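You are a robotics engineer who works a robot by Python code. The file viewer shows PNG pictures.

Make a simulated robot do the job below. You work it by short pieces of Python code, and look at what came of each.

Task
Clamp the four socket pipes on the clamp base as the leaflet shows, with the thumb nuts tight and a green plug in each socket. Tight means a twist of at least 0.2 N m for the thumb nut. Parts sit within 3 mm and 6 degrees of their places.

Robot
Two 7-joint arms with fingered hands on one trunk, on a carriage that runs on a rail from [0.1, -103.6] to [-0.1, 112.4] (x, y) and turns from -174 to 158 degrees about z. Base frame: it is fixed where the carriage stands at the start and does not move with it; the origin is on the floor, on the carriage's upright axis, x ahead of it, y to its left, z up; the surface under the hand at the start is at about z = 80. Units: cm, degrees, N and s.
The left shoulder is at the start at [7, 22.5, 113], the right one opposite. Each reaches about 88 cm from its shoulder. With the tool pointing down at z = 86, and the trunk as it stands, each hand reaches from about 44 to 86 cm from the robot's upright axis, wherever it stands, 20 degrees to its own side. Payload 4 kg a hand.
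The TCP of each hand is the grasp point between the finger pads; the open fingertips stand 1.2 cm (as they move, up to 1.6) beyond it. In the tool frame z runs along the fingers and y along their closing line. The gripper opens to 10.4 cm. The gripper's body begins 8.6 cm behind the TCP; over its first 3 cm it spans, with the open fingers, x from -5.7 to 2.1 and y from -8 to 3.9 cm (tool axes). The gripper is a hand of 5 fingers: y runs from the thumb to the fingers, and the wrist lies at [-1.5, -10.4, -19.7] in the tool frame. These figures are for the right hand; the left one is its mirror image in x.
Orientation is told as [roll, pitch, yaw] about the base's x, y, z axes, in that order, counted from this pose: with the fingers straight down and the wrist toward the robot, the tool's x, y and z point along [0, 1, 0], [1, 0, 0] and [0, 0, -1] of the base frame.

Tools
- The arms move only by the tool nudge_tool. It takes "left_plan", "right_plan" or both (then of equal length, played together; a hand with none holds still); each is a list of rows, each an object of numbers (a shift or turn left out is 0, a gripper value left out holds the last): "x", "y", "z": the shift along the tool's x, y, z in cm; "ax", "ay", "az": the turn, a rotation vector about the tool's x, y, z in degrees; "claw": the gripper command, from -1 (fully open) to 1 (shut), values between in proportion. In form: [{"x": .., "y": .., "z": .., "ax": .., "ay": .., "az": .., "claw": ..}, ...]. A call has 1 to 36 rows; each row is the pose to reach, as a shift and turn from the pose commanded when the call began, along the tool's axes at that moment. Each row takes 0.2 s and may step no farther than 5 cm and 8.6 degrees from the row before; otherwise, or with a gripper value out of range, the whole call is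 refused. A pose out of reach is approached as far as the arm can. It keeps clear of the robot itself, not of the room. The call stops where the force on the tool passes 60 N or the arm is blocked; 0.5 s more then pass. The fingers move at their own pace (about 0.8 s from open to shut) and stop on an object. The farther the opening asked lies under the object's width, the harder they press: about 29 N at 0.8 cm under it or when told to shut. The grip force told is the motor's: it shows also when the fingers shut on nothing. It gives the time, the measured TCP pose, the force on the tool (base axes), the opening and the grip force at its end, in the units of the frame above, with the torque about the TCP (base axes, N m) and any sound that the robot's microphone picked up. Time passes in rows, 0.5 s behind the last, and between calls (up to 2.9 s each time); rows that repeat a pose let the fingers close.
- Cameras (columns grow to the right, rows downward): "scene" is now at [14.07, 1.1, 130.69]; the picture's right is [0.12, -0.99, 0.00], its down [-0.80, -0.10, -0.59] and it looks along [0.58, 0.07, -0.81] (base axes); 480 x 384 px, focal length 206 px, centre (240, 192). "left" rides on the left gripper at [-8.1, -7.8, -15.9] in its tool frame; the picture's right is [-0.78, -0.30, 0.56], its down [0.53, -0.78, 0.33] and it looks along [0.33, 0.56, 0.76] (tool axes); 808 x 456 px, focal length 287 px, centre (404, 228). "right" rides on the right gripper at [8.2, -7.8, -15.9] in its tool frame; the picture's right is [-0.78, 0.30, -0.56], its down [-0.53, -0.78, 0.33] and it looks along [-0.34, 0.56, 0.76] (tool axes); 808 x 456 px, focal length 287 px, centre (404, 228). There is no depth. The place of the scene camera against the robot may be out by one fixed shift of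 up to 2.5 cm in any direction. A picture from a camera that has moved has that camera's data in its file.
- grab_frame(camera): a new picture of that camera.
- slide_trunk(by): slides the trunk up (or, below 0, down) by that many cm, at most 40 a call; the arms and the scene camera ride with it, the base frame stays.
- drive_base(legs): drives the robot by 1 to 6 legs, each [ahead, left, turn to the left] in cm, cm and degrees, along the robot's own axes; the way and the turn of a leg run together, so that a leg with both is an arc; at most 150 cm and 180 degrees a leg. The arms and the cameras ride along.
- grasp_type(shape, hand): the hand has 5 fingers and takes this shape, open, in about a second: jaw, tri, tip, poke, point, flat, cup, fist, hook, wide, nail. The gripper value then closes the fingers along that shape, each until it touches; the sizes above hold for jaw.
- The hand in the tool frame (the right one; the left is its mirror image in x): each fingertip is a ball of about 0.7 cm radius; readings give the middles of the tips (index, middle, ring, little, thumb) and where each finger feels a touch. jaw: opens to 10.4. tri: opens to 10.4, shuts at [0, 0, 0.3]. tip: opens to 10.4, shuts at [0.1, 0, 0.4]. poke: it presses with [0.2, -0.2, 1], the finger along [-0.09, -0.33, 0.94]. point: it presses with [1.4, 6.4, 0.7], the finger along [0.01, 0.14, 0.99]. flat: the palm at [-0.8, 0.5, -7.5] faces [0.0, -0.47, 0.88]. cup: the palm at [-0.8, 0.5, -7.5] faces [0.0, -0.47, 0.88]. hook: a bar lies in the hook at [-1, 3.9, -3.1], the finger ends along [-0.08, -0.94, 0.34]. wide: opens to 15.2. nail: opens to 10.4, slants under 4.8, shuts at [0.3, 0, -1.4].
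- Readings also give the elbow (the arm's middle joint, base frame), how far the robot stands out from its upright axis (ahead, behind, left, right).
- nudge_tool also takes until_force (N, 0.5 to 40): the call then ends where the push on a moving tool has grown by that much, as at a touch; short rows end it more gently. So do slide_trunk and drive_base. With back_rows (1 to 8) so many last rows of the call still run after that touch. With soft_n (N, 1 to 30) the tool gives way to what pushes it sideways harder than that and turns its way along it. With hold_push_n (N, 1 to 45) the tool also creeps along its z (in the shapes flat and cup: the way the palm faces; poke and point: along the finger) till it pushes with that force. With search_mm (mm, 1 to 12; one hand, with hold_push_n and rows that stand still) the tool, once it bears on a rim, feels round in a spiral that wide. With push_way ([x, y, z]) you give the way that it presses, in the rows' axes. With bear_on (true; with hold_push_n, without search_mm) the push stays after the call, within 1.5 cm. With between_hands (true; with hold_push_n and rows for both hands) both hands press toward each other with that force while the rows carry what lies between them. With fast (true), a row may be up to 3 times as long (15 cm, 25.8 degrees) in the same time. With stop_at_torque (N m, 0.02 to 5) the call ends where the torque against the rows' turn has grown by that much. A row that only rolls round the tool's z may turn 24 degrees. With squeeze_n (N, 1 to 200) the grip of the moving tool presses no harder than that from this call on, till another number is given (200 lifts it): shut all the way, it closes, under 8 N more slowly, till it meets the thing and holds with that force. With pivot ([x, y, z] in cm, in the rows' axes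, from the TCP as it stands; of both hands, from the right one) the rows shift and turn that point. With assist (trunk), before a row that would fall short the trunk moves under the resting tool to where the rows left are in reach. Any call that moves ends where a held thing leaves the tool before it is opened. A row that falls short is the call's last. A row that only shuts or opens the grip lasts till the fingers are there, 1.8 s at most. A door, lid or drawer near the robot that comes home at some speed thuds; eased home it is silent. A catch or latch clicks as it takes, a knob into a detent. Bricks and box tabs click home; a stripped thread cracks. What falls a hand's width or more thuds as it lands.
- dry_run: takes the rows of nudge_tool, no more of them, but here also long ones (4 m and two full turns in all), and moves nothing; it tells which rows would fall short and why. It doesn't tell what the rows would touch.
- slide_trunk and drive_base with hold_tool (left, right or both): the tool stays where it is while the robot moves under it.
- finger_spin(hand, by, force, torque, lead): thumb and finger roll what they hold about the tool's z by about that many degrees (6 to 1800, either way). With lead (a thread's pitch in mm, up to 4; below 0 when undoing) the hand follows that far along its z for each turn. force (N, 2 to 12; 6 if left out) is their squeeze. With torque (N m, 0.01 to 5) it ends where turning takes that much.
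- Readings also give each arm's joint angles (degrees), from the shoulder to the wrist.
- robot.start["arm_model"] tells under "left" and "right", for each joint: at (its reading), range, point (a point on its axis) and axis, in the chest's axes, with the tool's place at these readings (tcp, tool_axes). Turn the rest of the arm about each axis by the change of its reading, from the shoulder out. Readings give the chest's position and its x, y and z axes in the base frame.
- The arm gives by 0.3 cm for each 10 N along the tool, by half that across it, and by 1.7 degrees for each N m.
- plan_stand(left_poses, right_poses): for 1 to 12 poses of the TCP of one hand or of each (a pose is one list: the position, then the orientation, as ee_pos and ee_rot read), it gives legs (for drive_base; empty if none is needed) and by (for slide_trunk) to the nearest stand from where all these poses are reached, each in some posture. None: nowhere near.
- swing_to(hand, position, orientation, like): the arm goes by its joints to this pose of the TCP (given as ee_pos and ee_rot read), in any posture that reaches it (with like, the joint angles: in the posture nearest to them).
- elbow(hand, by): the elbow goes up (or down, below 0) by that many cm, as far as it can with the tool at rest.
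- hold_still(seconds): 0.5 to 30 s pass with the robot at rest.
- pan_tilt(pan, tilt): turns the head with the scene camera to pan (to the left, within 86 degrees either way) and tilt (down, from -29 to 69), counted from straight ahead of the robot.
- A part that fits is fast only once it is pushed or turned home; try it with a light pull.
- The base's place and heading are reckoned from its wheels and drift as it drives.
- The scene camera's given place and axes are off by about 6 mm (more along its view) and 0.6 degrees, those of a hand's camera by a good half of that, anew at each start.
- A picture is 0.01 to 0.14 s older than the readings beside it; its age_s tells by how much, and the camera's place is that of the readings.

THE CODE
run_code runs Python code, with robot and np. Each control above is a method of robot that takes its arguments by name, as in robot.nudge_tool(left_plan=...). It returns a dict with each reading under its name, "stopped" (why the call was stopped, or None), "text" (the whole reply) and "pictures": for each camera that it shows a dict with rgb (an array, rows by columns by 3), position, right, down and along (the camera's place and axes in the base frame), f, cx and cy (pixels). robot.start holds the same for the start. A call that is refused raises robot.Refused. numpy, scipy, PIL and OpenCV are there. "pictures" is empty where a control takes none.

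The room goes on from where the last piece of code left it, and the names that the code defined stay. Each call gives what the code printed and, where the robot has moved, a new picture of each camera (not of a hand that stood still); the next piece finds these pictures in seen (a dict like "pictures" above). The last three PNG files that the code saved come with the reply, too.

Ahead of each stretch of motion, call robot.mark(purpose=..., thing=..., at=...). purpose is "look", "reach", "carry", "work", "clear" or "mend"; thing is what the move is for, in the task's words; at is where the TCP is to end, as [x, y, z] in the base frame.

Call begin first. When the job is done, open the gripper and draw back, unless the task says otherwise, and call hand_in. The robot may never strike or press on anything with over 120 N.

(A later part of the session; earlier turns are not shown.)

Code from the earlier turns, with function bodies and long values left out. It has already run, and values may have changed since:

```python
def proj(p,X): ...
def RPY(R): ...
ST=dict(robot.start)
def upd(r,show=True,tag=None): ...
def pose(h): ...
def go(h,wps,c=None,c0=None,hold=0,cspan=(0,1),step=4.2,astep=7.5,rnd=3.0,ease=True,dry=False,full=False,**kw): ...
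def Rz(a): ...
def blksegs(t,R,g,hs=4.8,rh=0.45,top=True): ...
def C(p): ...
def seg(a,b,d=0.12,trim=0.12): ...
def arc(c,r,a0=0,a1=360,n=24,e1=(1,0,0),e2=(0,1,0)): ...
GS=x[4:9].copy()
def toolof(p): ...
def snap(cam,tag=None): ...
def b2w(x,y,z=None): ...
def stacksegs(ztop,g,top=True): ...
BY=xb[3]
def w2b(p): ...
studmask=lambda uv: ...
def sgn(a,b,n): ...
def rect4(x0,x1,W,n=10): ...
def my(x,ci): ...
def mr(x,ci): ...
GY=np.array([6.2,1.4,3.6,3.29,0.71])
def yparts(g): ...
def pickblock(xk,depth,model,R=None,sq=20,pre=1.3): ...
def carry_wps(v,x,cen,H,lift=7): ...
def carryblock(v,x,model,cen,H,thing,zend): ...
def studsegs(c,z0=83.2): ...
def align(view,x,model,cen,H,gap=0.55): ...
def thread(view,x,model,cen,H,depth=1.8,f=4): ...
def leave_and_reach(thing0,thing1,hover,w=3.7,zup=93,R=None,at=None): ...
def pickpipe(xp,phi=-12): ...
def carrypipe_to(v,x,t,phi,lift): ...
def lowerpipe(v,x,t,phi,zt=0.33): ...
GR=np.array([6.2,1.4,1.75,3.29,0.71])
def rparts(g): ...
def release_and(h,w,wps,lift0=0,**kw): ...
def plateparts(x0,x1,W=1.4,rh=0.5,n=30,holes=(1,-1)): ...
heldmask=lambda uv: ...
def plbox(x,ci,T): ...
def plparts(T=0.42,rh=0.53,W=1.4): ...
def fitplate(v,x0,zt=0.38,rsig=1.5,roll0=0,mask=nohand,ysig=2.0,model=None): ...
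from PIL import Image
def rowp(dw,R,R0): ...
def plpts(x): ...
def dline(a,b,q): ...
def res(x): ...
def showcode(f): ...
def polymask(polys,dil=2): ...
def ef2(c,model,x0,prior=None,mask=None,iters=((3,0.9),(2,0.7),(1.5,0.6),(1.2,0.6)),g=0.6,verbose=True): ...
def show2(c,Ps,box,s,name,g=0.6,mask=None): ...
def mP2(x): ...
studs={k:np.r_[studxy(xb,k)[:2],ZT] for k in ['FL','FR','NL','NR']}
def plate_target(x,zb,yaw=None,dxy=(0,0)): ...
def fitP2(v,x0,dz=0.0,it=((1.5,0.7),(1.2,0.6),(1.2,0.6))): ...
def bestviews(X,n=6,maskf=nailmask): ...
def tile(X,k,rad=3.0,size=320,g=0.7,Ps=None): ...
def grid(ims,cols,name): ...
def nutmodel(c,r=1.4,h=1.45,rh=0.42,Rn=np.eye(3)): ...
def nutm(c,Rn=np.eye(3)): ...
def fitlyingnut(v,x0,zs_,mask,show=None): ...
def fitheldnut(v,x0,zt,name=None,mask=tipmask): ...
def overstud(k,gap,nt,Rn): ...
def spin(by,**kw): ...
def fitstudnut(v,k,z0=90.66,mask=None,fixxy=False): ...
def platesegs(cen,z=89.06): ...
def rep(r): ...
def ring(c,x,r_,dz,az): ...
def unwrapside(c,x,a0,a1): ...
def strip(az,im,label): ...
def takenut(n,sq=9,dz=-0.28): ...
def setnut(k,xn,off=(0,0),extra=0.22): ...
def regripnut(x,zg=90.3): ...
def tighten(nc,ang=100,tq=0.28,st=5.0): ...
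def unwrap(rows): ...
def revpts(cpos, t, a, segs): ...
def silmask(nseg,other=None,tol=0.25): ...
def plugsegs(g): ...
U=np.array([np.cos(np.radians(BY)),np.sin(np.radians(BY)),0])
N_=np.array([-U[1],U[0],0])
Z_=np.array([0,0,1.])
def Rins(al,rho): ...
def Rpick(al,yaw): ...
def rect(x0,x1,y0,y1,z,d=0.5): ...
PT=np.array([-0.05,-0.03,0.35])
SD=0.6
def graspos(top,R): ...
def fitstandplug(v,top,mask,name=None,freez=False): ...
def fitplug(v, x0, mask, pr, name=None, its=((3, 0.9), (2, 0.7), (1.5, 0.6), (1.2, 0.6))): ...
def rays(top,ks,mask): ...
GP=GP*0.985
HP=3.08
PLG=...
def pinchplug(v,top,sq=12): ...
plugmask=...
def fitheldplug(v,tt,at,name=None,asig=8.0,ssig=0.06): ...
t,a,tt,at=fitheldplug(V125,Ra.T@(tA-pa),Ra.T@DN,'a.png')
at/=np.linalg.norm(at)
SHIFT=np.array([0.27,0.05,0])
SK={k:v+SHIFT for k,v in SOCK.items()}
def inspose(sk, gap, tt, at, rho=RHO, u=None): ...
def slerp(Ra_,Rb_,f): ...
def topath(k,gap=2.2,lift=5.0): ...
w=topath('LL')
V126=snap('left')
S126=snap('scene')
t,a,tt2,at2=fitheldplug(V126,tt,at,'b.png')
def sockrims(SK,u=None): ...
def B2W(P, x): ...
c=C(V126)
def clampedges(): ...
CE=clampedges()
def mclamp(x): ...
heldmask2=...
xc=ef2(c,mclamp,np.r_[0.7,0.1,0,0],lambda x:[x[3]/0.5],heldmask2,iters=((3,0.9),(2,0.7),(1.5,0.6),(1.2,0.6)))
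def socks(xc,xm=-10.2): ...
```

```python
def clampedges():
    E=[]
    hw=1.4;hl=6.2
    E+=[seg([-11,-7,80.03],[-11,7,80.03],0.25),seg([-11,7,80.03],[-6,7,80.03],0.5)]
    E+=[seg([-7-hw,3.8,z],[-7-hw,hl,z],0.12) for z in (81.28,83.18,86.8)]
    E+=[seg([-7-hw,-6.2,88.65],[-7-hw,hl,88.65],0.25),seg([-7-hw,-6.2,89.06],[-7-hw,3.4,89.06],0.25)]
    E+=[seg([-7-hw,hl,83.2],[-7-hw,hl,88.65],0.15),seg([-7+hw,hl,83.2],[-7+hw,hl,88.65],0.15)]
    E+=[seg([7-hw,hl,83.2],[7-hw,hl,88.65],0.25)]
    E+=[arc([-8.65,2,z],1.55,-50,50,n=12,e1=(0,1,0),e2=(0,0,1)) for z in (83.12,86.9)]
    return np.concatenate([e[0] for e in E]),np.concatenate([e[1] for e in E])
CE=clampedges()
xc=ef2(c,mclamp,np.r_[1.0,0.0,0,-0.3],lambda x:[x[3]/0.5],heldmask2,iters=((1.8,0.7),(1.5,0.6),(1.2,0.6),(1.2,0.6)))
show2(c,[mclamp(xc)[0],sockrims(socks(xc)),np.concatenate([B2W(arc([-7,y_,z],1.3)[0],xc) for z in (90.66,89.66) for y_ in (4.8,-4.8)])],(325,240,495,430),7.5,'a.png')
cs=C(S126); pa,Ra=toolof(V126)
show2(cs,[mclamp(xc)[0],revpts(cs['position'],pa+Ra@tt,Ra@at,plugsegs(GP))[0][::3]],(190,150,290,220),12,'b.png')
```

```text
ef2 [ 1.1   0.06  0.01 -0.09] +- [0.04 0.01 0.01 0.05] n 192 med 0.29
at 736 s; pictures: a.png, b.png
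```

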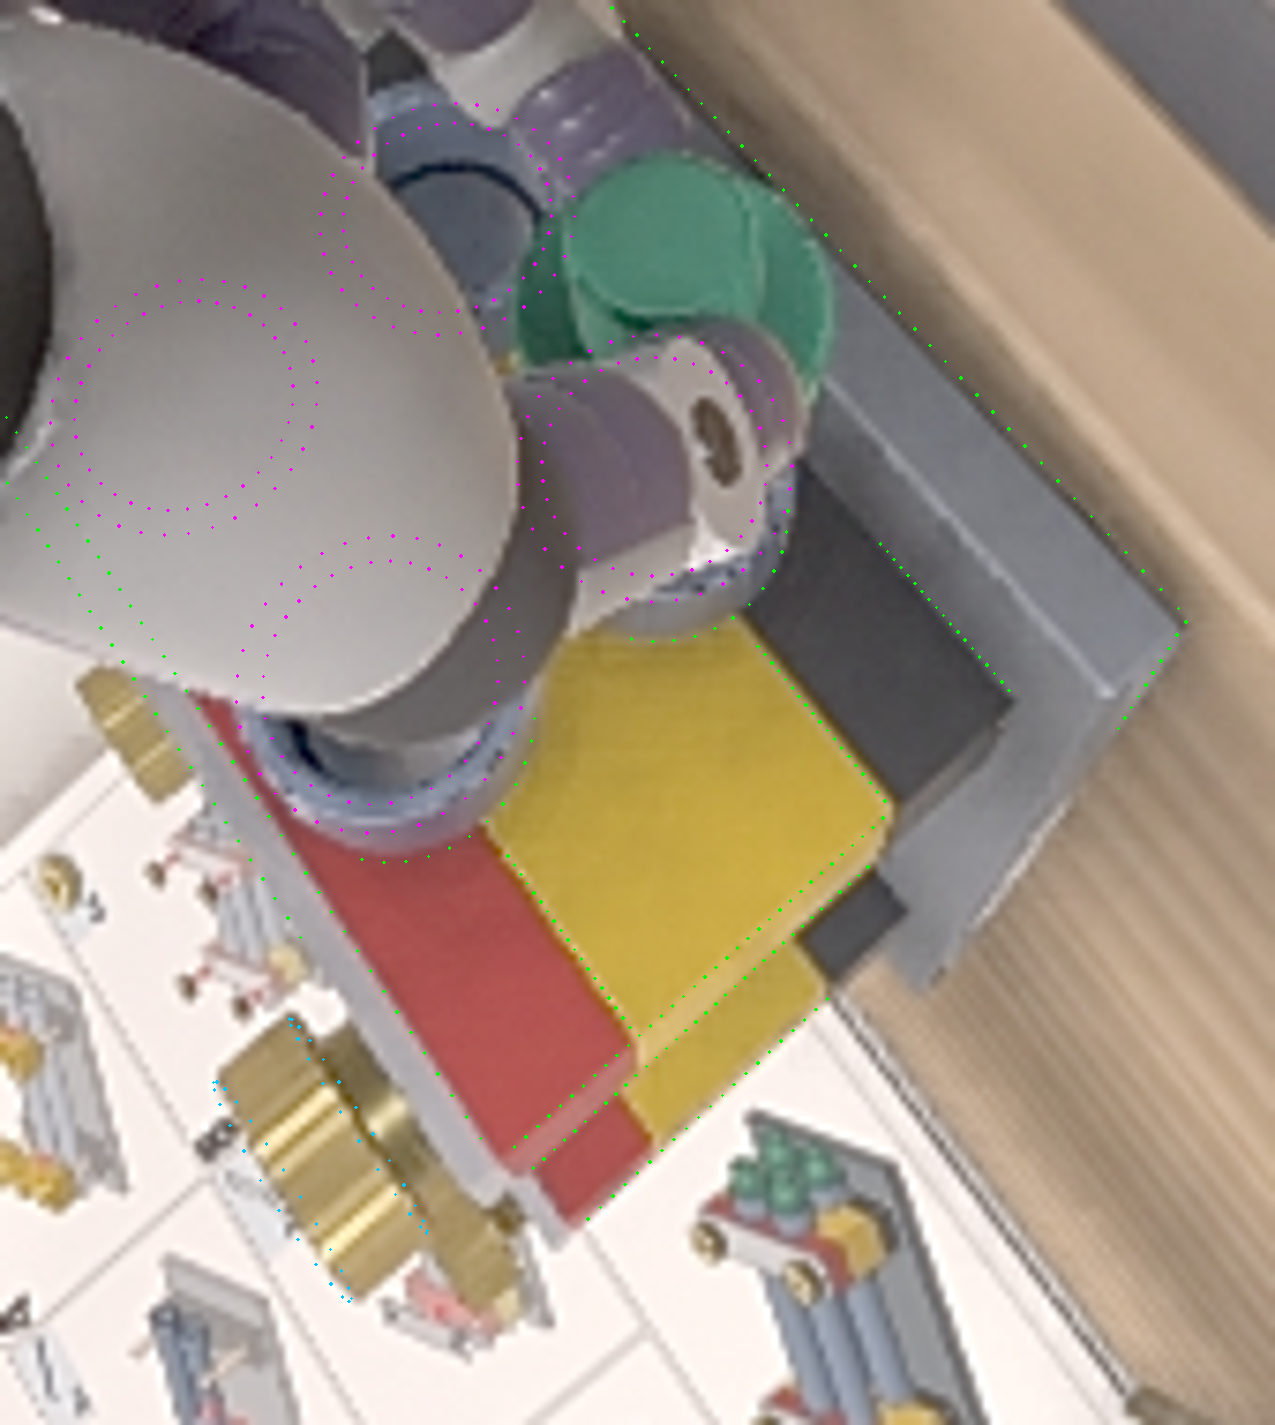

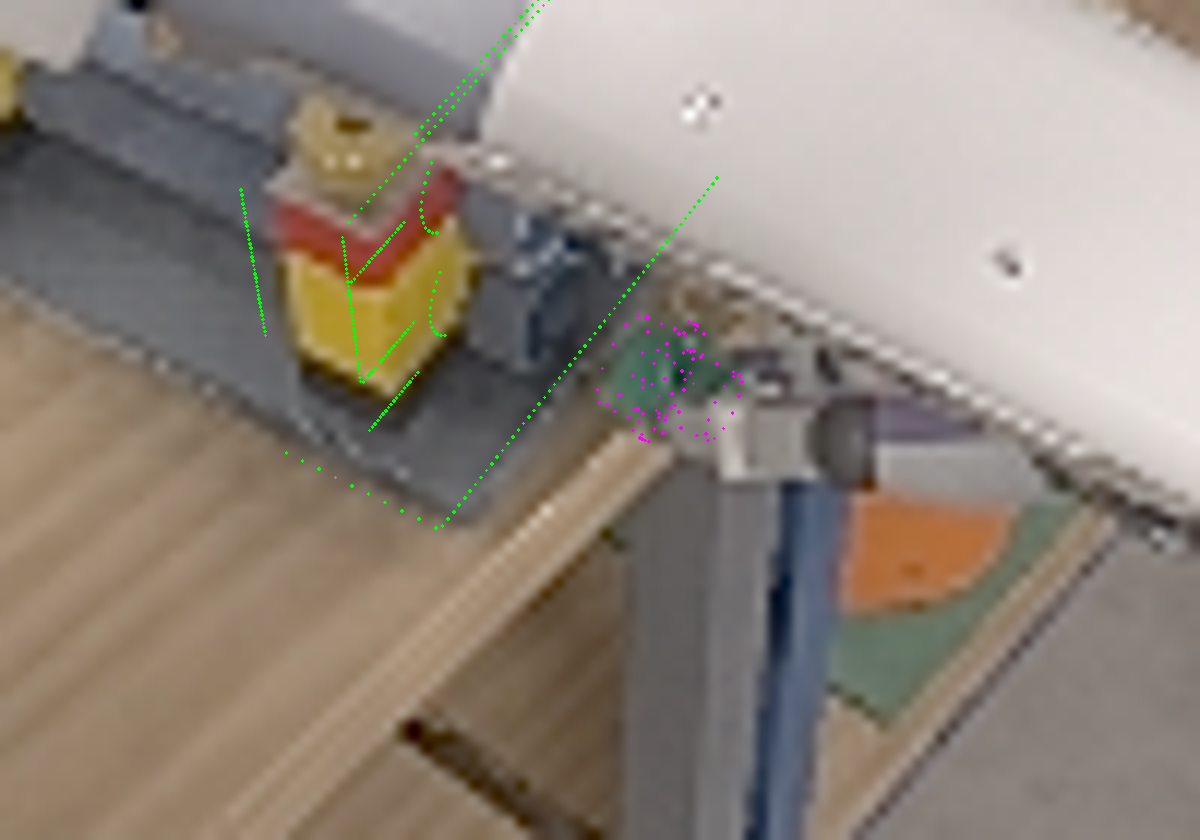

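```python
import inspect
v=snap('left'); s=snap('scene')
c=C(v)
p_,R_=toolof(v); print(p_,RPY(R_)); print(c['position'])
t=p_+R_@tt; a=R_@at; print('plug top',t,'axis',a,'tip',t+HP*a)
t2=p_+R_@tt2; a2=R_@at2; print('plug top2',t2,'axis',a2,'tip',t2+HP*a2)
uv=proj(c,SK['LL'][None])[0]; print(uv)
box=(int(uv[0])-110,int(uv[1])-80,int(uv[0])+110,int(uv[1])+80)
show2(c,[],box,5,'a.png')
show2(c,[sockrims(SK),sockrims(socks(xc)),revpts(c['position'],t,a,plugsegs(GP))[0]],box,5,'b.png')
Image.fromarray(v['rgb']).save('c.png')
```

```text
[ 30.11465641 -23.90570303  83.29952243] [ 57.25475183  20.16694151 -81.09815171]
[ 11.54020634 -19.8975303   88.03258296]
plug top [ 29.93599204 -23.99527417  83.01673912] axis [0.98931285 0.14577399 0.00316574] tip [ 32.98307563 -23.54629028  83.02648959]
plug top2 [ 30.05790041 -24.11766     82.9525338 ] axis [ 0.9719751   0.23073583 -0.04500433] tip [ 33.05158371 -23.40699364  82.81392046]
[412.45003841 298.82998201]
at 736 s; pictures: a.png, b.png, c.png
```

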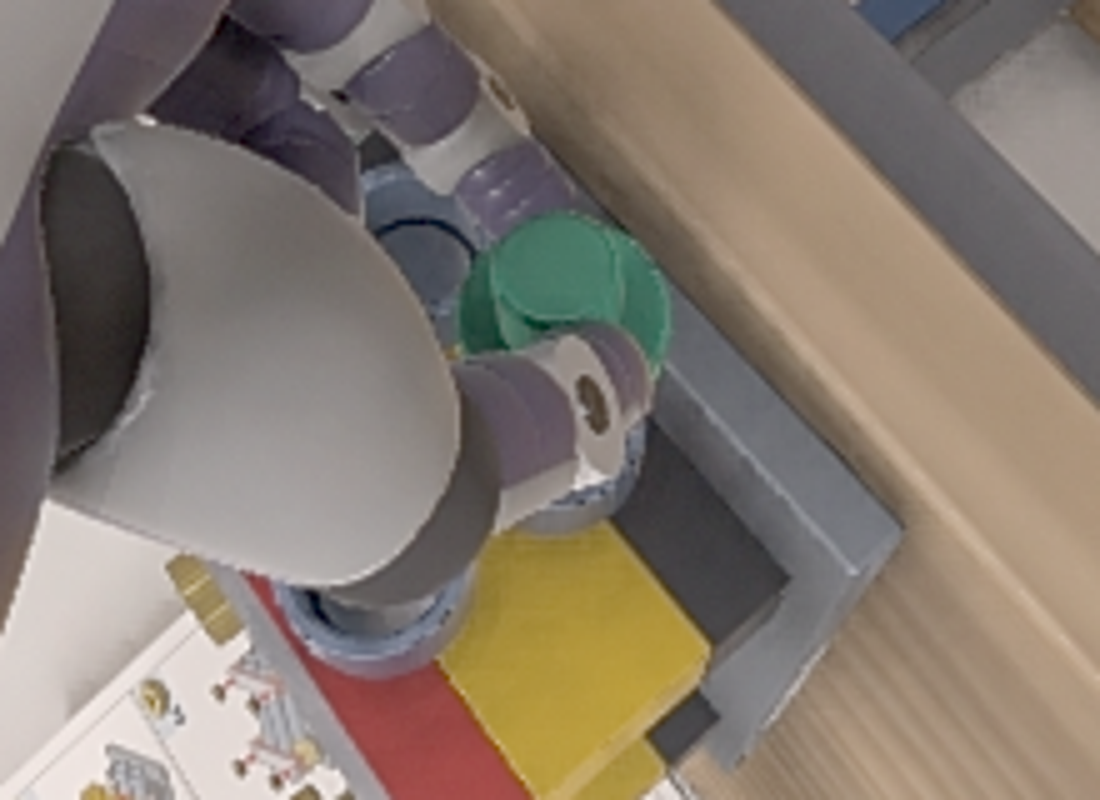

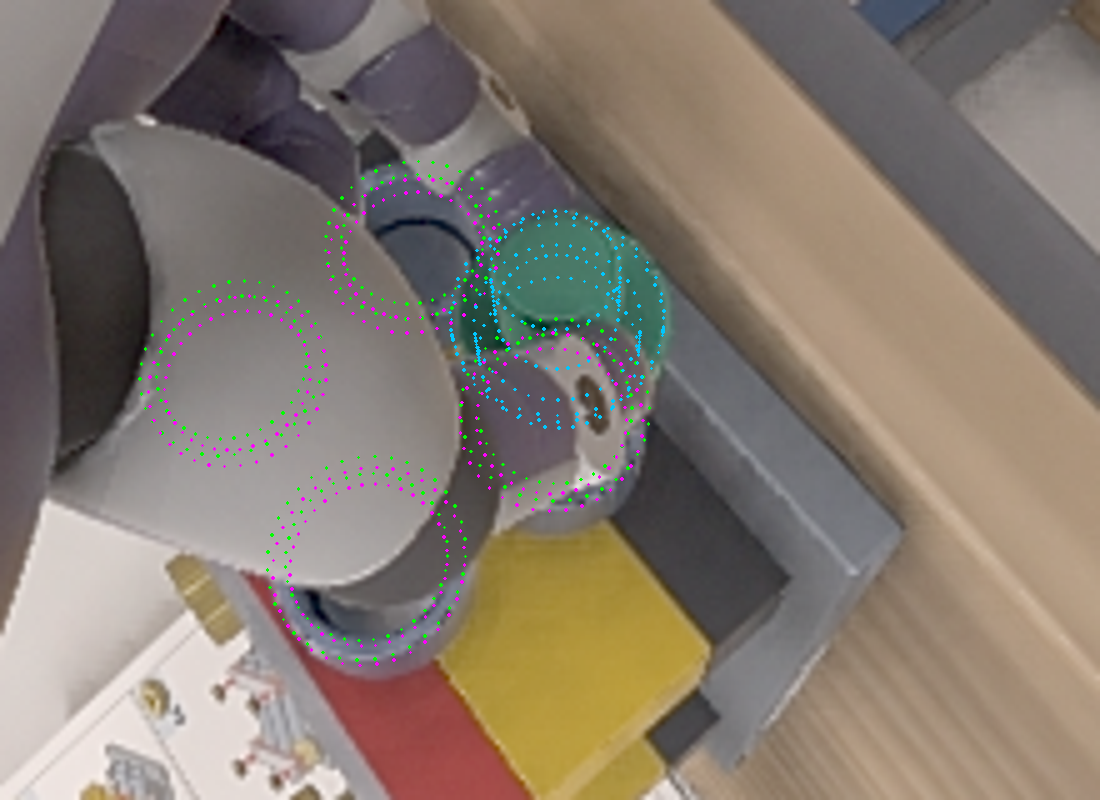

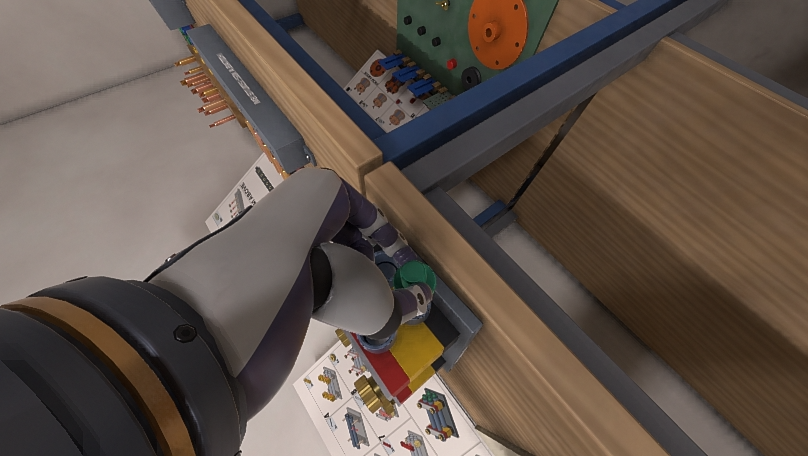

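```python
ttm=(tt+tt2)/2; atm=(at+at2)/2; atm/=np.linalg.norm(atm)
pa,Ra=pose('left')
tip=pa+Ra@(ttm+HP*atm); e=SK['LL']+[0,0,0.03]-tip
print('tip',tip,'gap',e@U,'lat',e@N_,e[2])
lat=e-(e@U)*U
robot.mark(purpose='carry',thing='green plug',at=list(pa+lat+(e@U+1.33)*U))
g0=e@U
rows=[rowp(lat*min(1,(i+1)/2)+U*d,Ra,Ra) for i,d in enumerate([0.6,1.2,1.6]+list(np.arange(1.9,g0+1.4,0.3)))]
print(len(rows))
r=robot.nudge_tool(left_plan=rows,until_force=4); upd(r,False); rep(r)
V127=snap('left'); p1,R1=pose('left'); print('adv',(p1-pa)@U,(p1-pa)@N_,(p1-pa)[2])
c=C(V127); p_,R_=toolof(V127)
uv=proj(c,SK['LL'][None])[0]
box=(int(uv[0])-90,int(uv[1])-70,int(uv[0])+90,int(uv[1])+70)
show2(c,[],box,6,'a.png')
show2(c,[sockrims(SK),sockrims(socks(xc)),revpts(c['position'],p_+R_@ttm,R_@atm,plugsegs(GP))[0]],box,6,'b.png')
```

```text
tip [ 33.02105141 -23.47592749  82.92012563] gap 2.0499900693107262 lat -0.1144588112119115 0.22987437029483715
9
None pos [33.57, -23.54, 83.42] rot [57.2, 20.2, -81.1] F [-0.8, -1.1, 0.7] None T [-0.02, 0.04, 0.0] tips [-0.1, 1.29, 0.43] [0.02, -1.47, 0.28] touch [[-0.01, 0.95, 0.42], None, None, None, [0.02, -0.96, 0.23]] w 1.5 g 12.4 []
adv 3.427631396632905 0.0048495888858344875 0.0729638274888913
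at 738 s; pictures: scene, left, a.png, b.png
```

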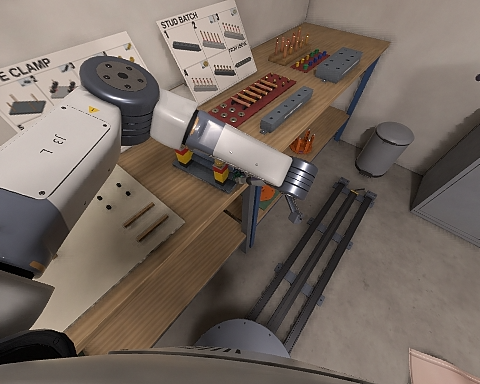

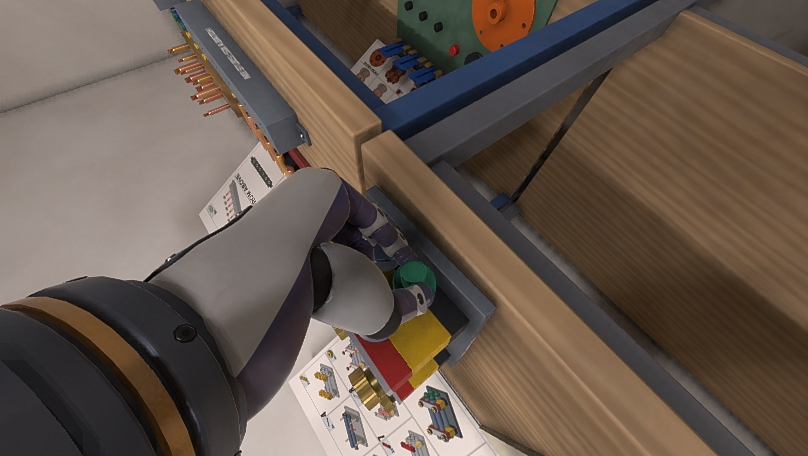

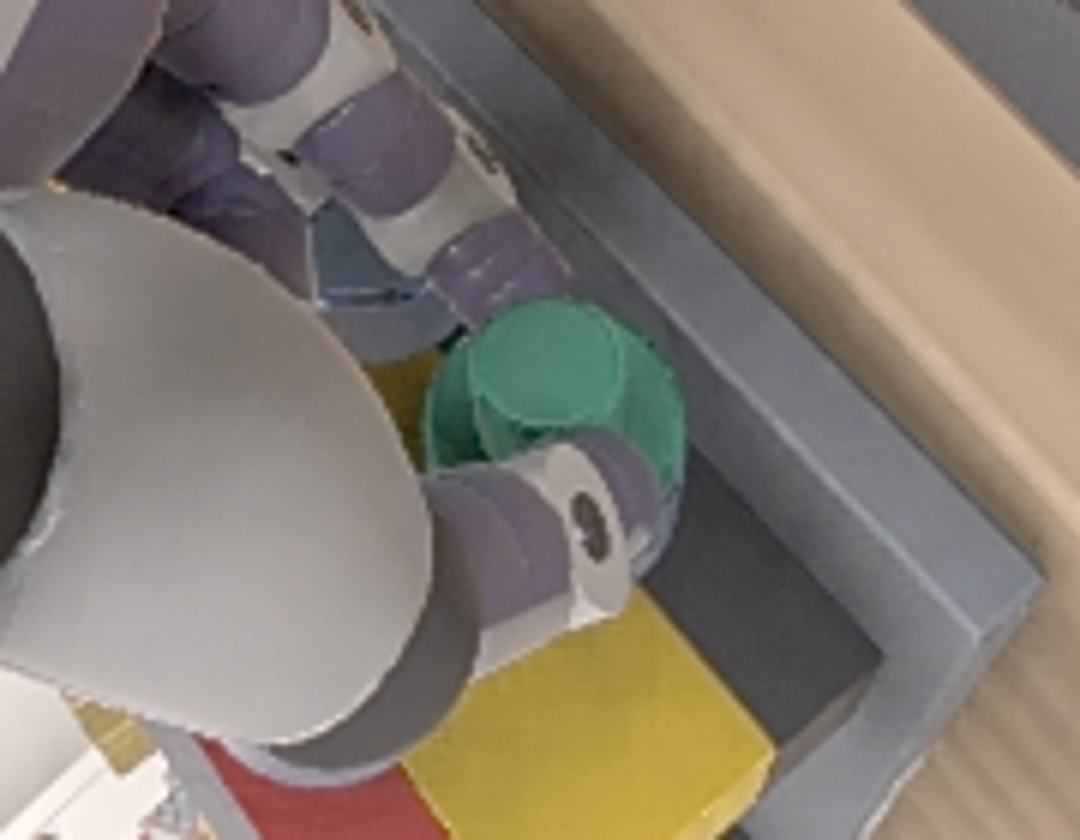

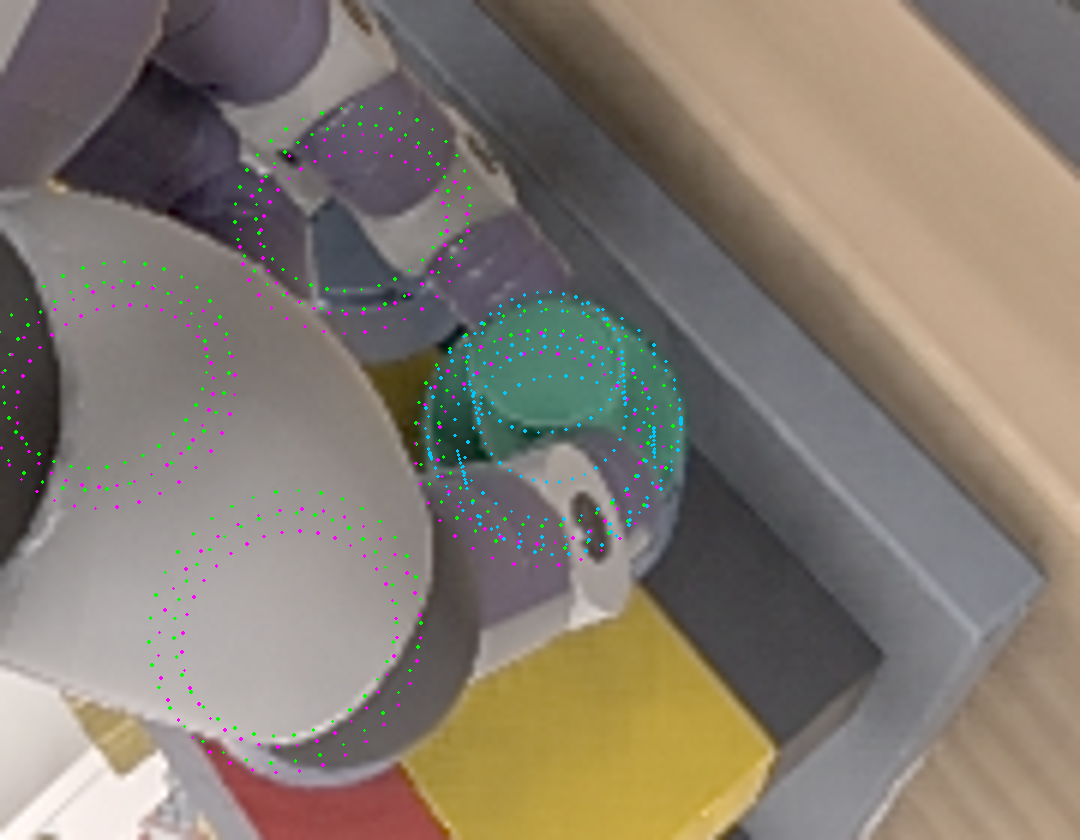

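```python
pa,Ra=pose('left')
robot.mark(purpose='work',thing='green plug',at=list(pa+0.8*U))
rows=[rowp(U*d,Ra,Ra) for d in np.arange(0.15,1.36,0.15)]
r=robot.nudge_tool(left_plan=rows,until_force=10); upd(r,False); rep(r); print(r['text'][:600])
V128=snap('left'); p1,R1=pose('left'); print('adv',(p1-pa)@U,(p1-pa)@N_,(p1-pa)[2])
c=C(V128); p_,R_=toolof(V128)
uv=proj(c,SK['LL'][None])[0]
box=(int(uv[0])-90,int(uv[1])-70,int(uv[0])+90,int(uv[1])+70)
show2(c,[],box,6,'a.png')
show2(c,[sockrims(SK),sockrims(socks(xc)),revpts(c['position'],p_+R_@ttm,R_@atm,plugsegs(GP))[0]],box,6,'b.png')
```

```text
stopped in row 9 (left hand): the force on the tool changed by as much as was asked; the commanded pose now lies on the row's line, as far along as the tool got pos [33.86, -23.41, 83.4] rot [56.8, 20.2, -82.0] F [-2.3, -1.5, -1.5] None T [-0.01, 0.03, -0.05] tips [-0.18, 1.31, 0.36] [0.02, -1.47, 0.28] touch [[0.11, 0.99, 0.5], None, None, None, [-0.16, -0.86, 0.3]] w 1.53 g 12.4 ['heard: snap']
clock: 740.7
left_ee_pos: [33.86, -23.41, 83.4]
left_ee_rot: [56.8, 20.2, -82.0]
left_wrist_force: [-2.3, -1.5, -1.5]
left_ft_torque: [-0.01, 0.03, -0.05]
left_width: 1.53
left_grip_force: 12.4
left_shape: tip
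left_fingertips: [[-0.18, 1.31, 0.36], [0.81, -0.22, -5.86], [2.49, -0.45, -6.6], [3.68, -0.58, -7.0], [0.02, -1.47, 0.28]]
left_touch: [[0.11, 0.99, 0.5], -, -, -, [-0.16, -0.86, 0.3]]
left_joint angles: [90.2, 4.3, -115.8, 96.7, 47.4, -99.1, 45.5]
left_elbow: [41.53, -4.22, 112.23]
right_ee_pos: [-4.68, -51.28, 110.58]
right_ee_rot: [0.1, 0.0, -57.5]
right_wrist_force: [0.6, 0.2, -0.6]
adv 0.4099583468559131 -0.05766544575648996 0.13564592058702374
at 741 s; pictures: scene, a.png, b.png
```

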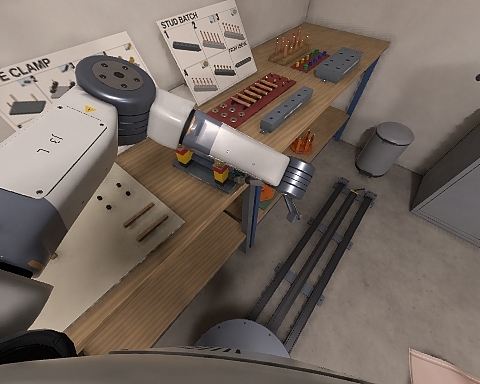

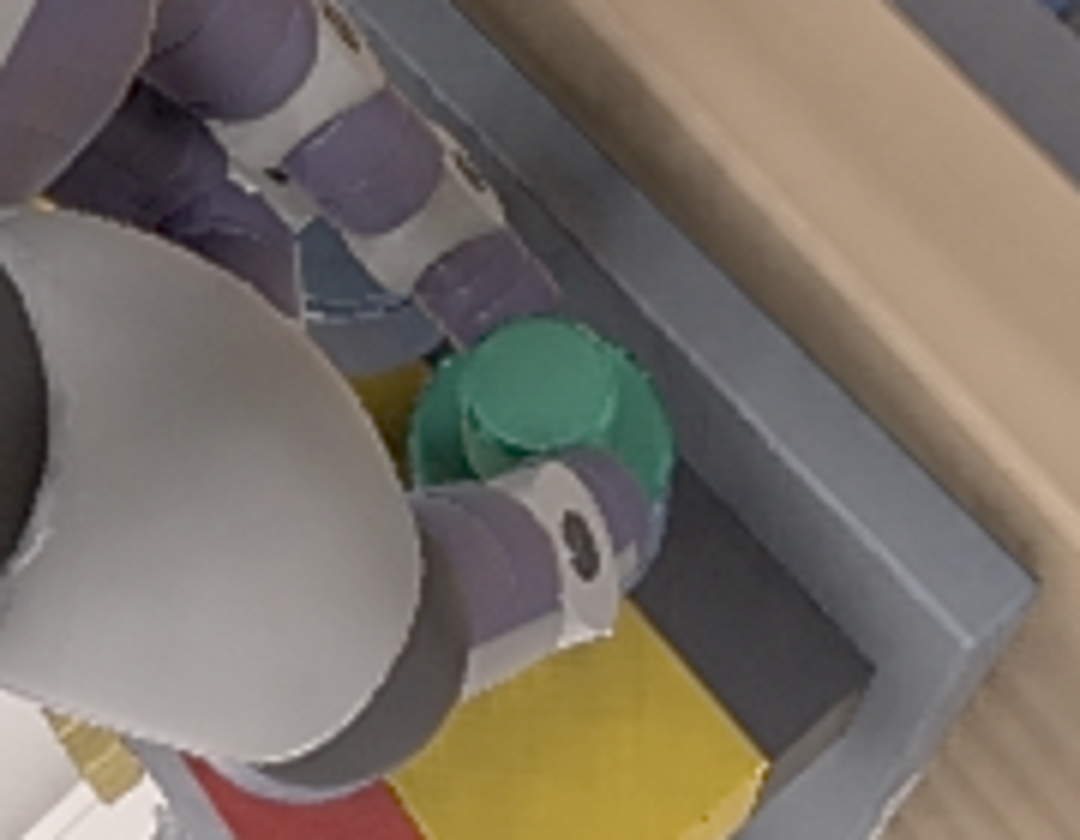

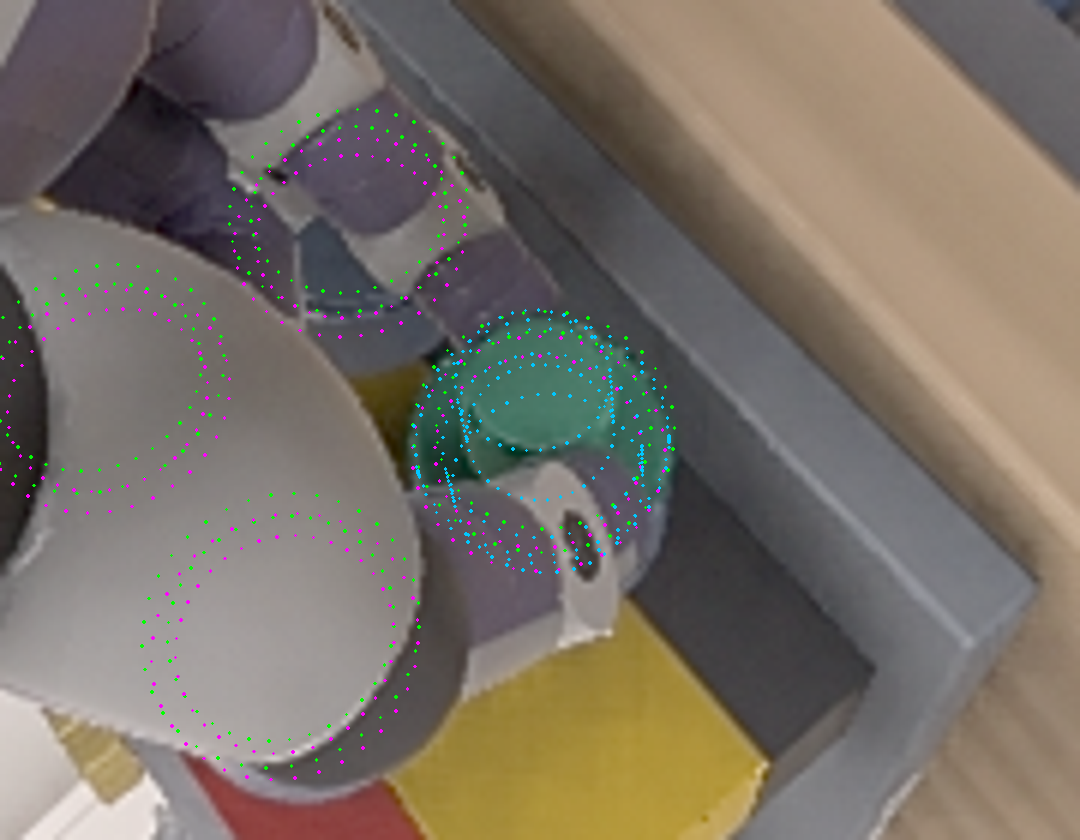

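```python
pa,Ra=pose('left'); SEAT={'LL':(pa.copy(),Ra.copy(),ttm.copy(),atm.copy())}
print('top',pa+Ra@ttm,'mouth',pa+Ra@ttm+1.73*U, (pa+Ra@ttm+1.73*U-SK['LL'])@np.stack([U,N_,Z_],1))
robot.mark(purpose='work',thing='green plug',at=list(pa-0.2*U))
rows=[rowp(-U*d,Ra,Ra) for d in (0.06,0.12,0.18,0.23,0.28,0.28,0.28)]
r=robot.nudge_tool(left_plan=rows,until_force=5); upd(r,False); rep(r)
V129=snap('left'); p1,R1=pose('left'); print('adv',(p1-pa)@U,(p1-pa)@N_,(p1-pa)[2])
c=C(V129); p_,R_=toolof(V129)
uv=proj(c,SK['LL'][None])[0]
box=(int(uv[0])-90,int(uv[1])-70,int(uv[0])+90,int(uv[1])+70)
show2(c,[],box,6,'a.png')
print(PLG, PT, SD)
```

```text
top [ 33.79603243 -23.53853535  83.19424193] mouth [ 35.50690091 -23.28196362  83.19424193] [ 0.43713548 -0.06239208  0.07424193]
None pos [33.69, -23.48, 83.33] rot [57.5, 20.1, -81.1] F [0.1, -0.6, -0.1] [0.17, -0.52, -0.68] T [-0.02, 0.02, -0.06] tips [-0.18, 1.31, 0.36] [0.02, -1.47, 0.28] touch [[0.02, 0.9, 0.3], None, None, None, [-0.06, -0.87, 0.34]] w 1.52 g 11.8 []
adv -0.2805418078196147 -0.14026358478286488 -0.016013970221635532
{'A': array([59.28, 11.9 , 83.9 ]), 'B': array([66.68, 13.27, 83.9 ]), 'C': array([67.67,  2.27, 83.9 ]), 'D': array([79.25, 15.75, 83.11])} [-0.05 -0.03  0.35] 0.6
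at 742 s; pictures: scene, a.png
```

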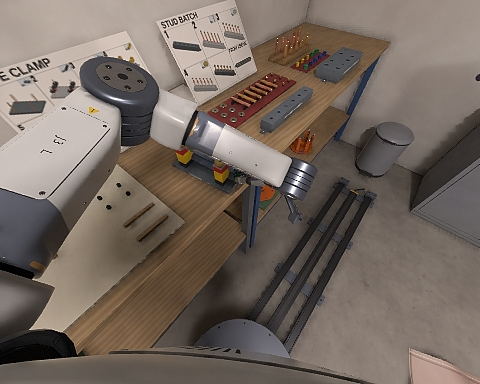

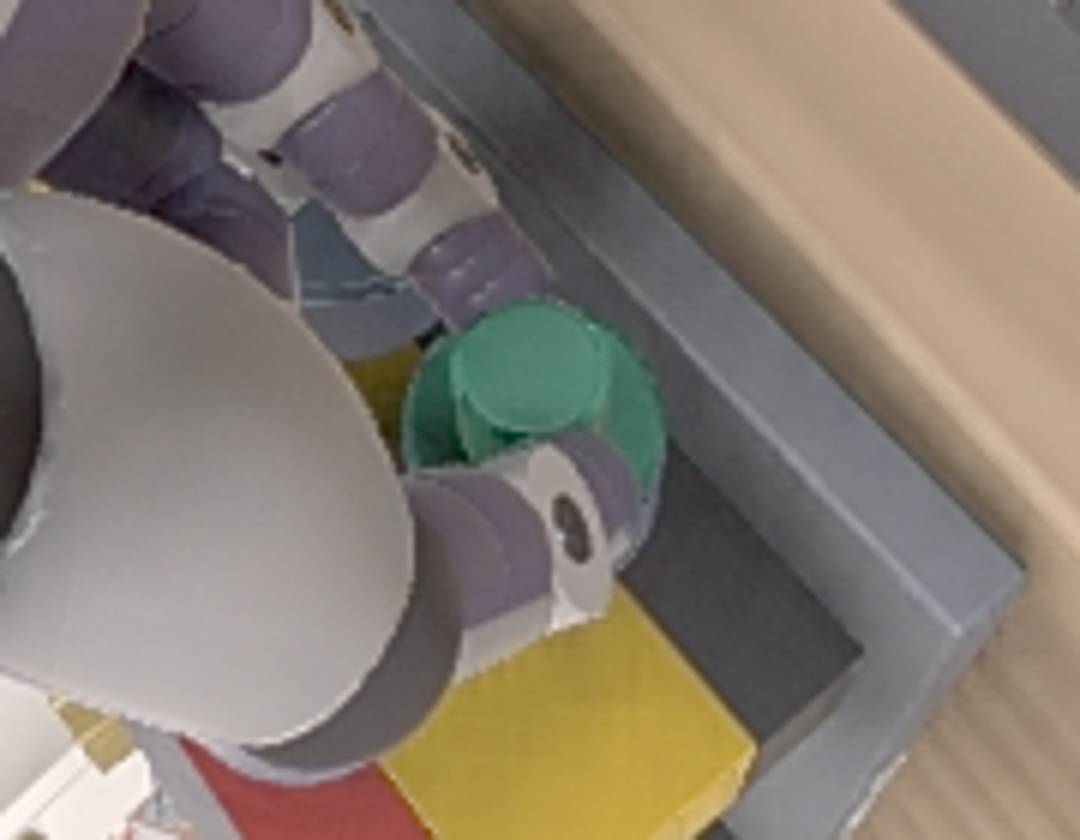

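```python
pa,Ra=pose('left')
rows=[rowp(-U*d,Ra,Ra) for d in (0.06,0.12,0.18,0.24,0.24,0.24)]
r=robot.nudge_tool(left_plan=rows,until_force=3.5); upd(r,False); rep(r)
V130=snap('left'); p1,R1=pose('left'); print('adv',(p1-pa)@U,(p1-pa)@N_,(p1-pa)[2])
box=(320,210,500,350)
ims=[show2(C(v),[],box,4,None) for v in (V127,V128,V129,V130)]
W,H=ims[0].size; im=Image.new('RGB',(2*W,2*H))
for i,m in enumerate(ims): im.paste(m,((i%2)*W,(i//2)*H))
im.save('a.png')
```

```text
None pos [33.53, -23.48, 83.43] rot [57.5, 20.1, -81.1] F [-0.8, 1.2, -1.0] [0.57, -0.31, -0.12] T [-0.02, 0.03, -0.05] tips [-0.14, 1.33, 0.37] [0.02, -1.47, 0.28] touch [[0.13, 0.99, 0.49], None, None, None, [-0.03, -0.9, 0.28]] w 1.52 g 12.0 []
adv -0.1867666012918946 0.09338062328895694 0.06522282851665295
at 744 s; pictures: scene, a.png
```

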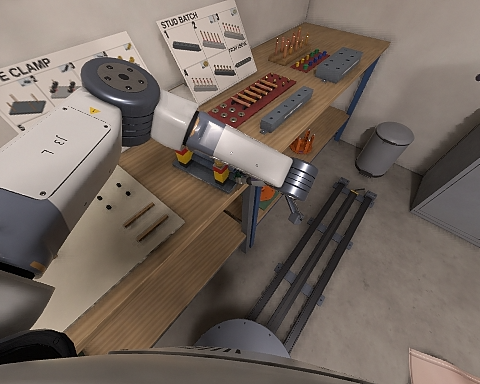

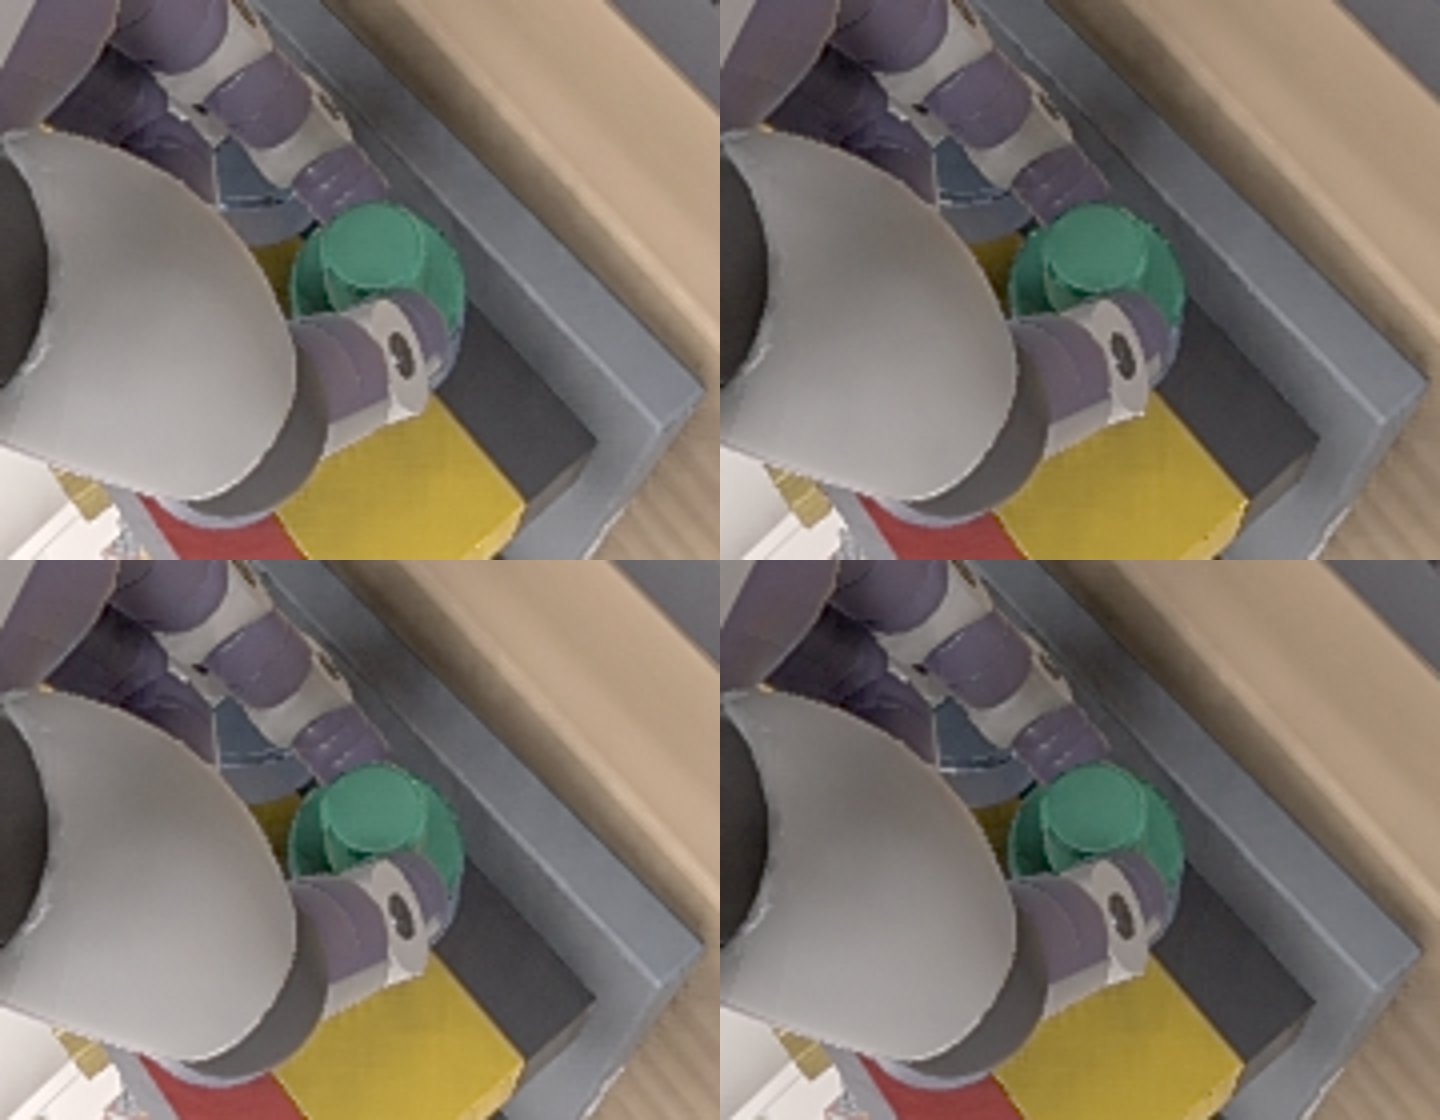

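```python
box=(385,255,450,325)
ims=[show2(C(v),[],box,10,None) for v in (V127,V128,V129,V130)]
W,H=ims[0].size; im=Image.new('RGB',(2*W,2*H))
for i,m in enumerate(ims): im.paste(m,((i%2)*W,(i//2)*H))
im.save('a.png')
s=snap('scene'); show2(C(s),[],(160,130,290,220),9,'b.png')
vr=snap('right'); Image.fromarray(vr['rgb']).save('c.png')
```

```text
at 744 s; pictures: a.png, b.png, c.png
```

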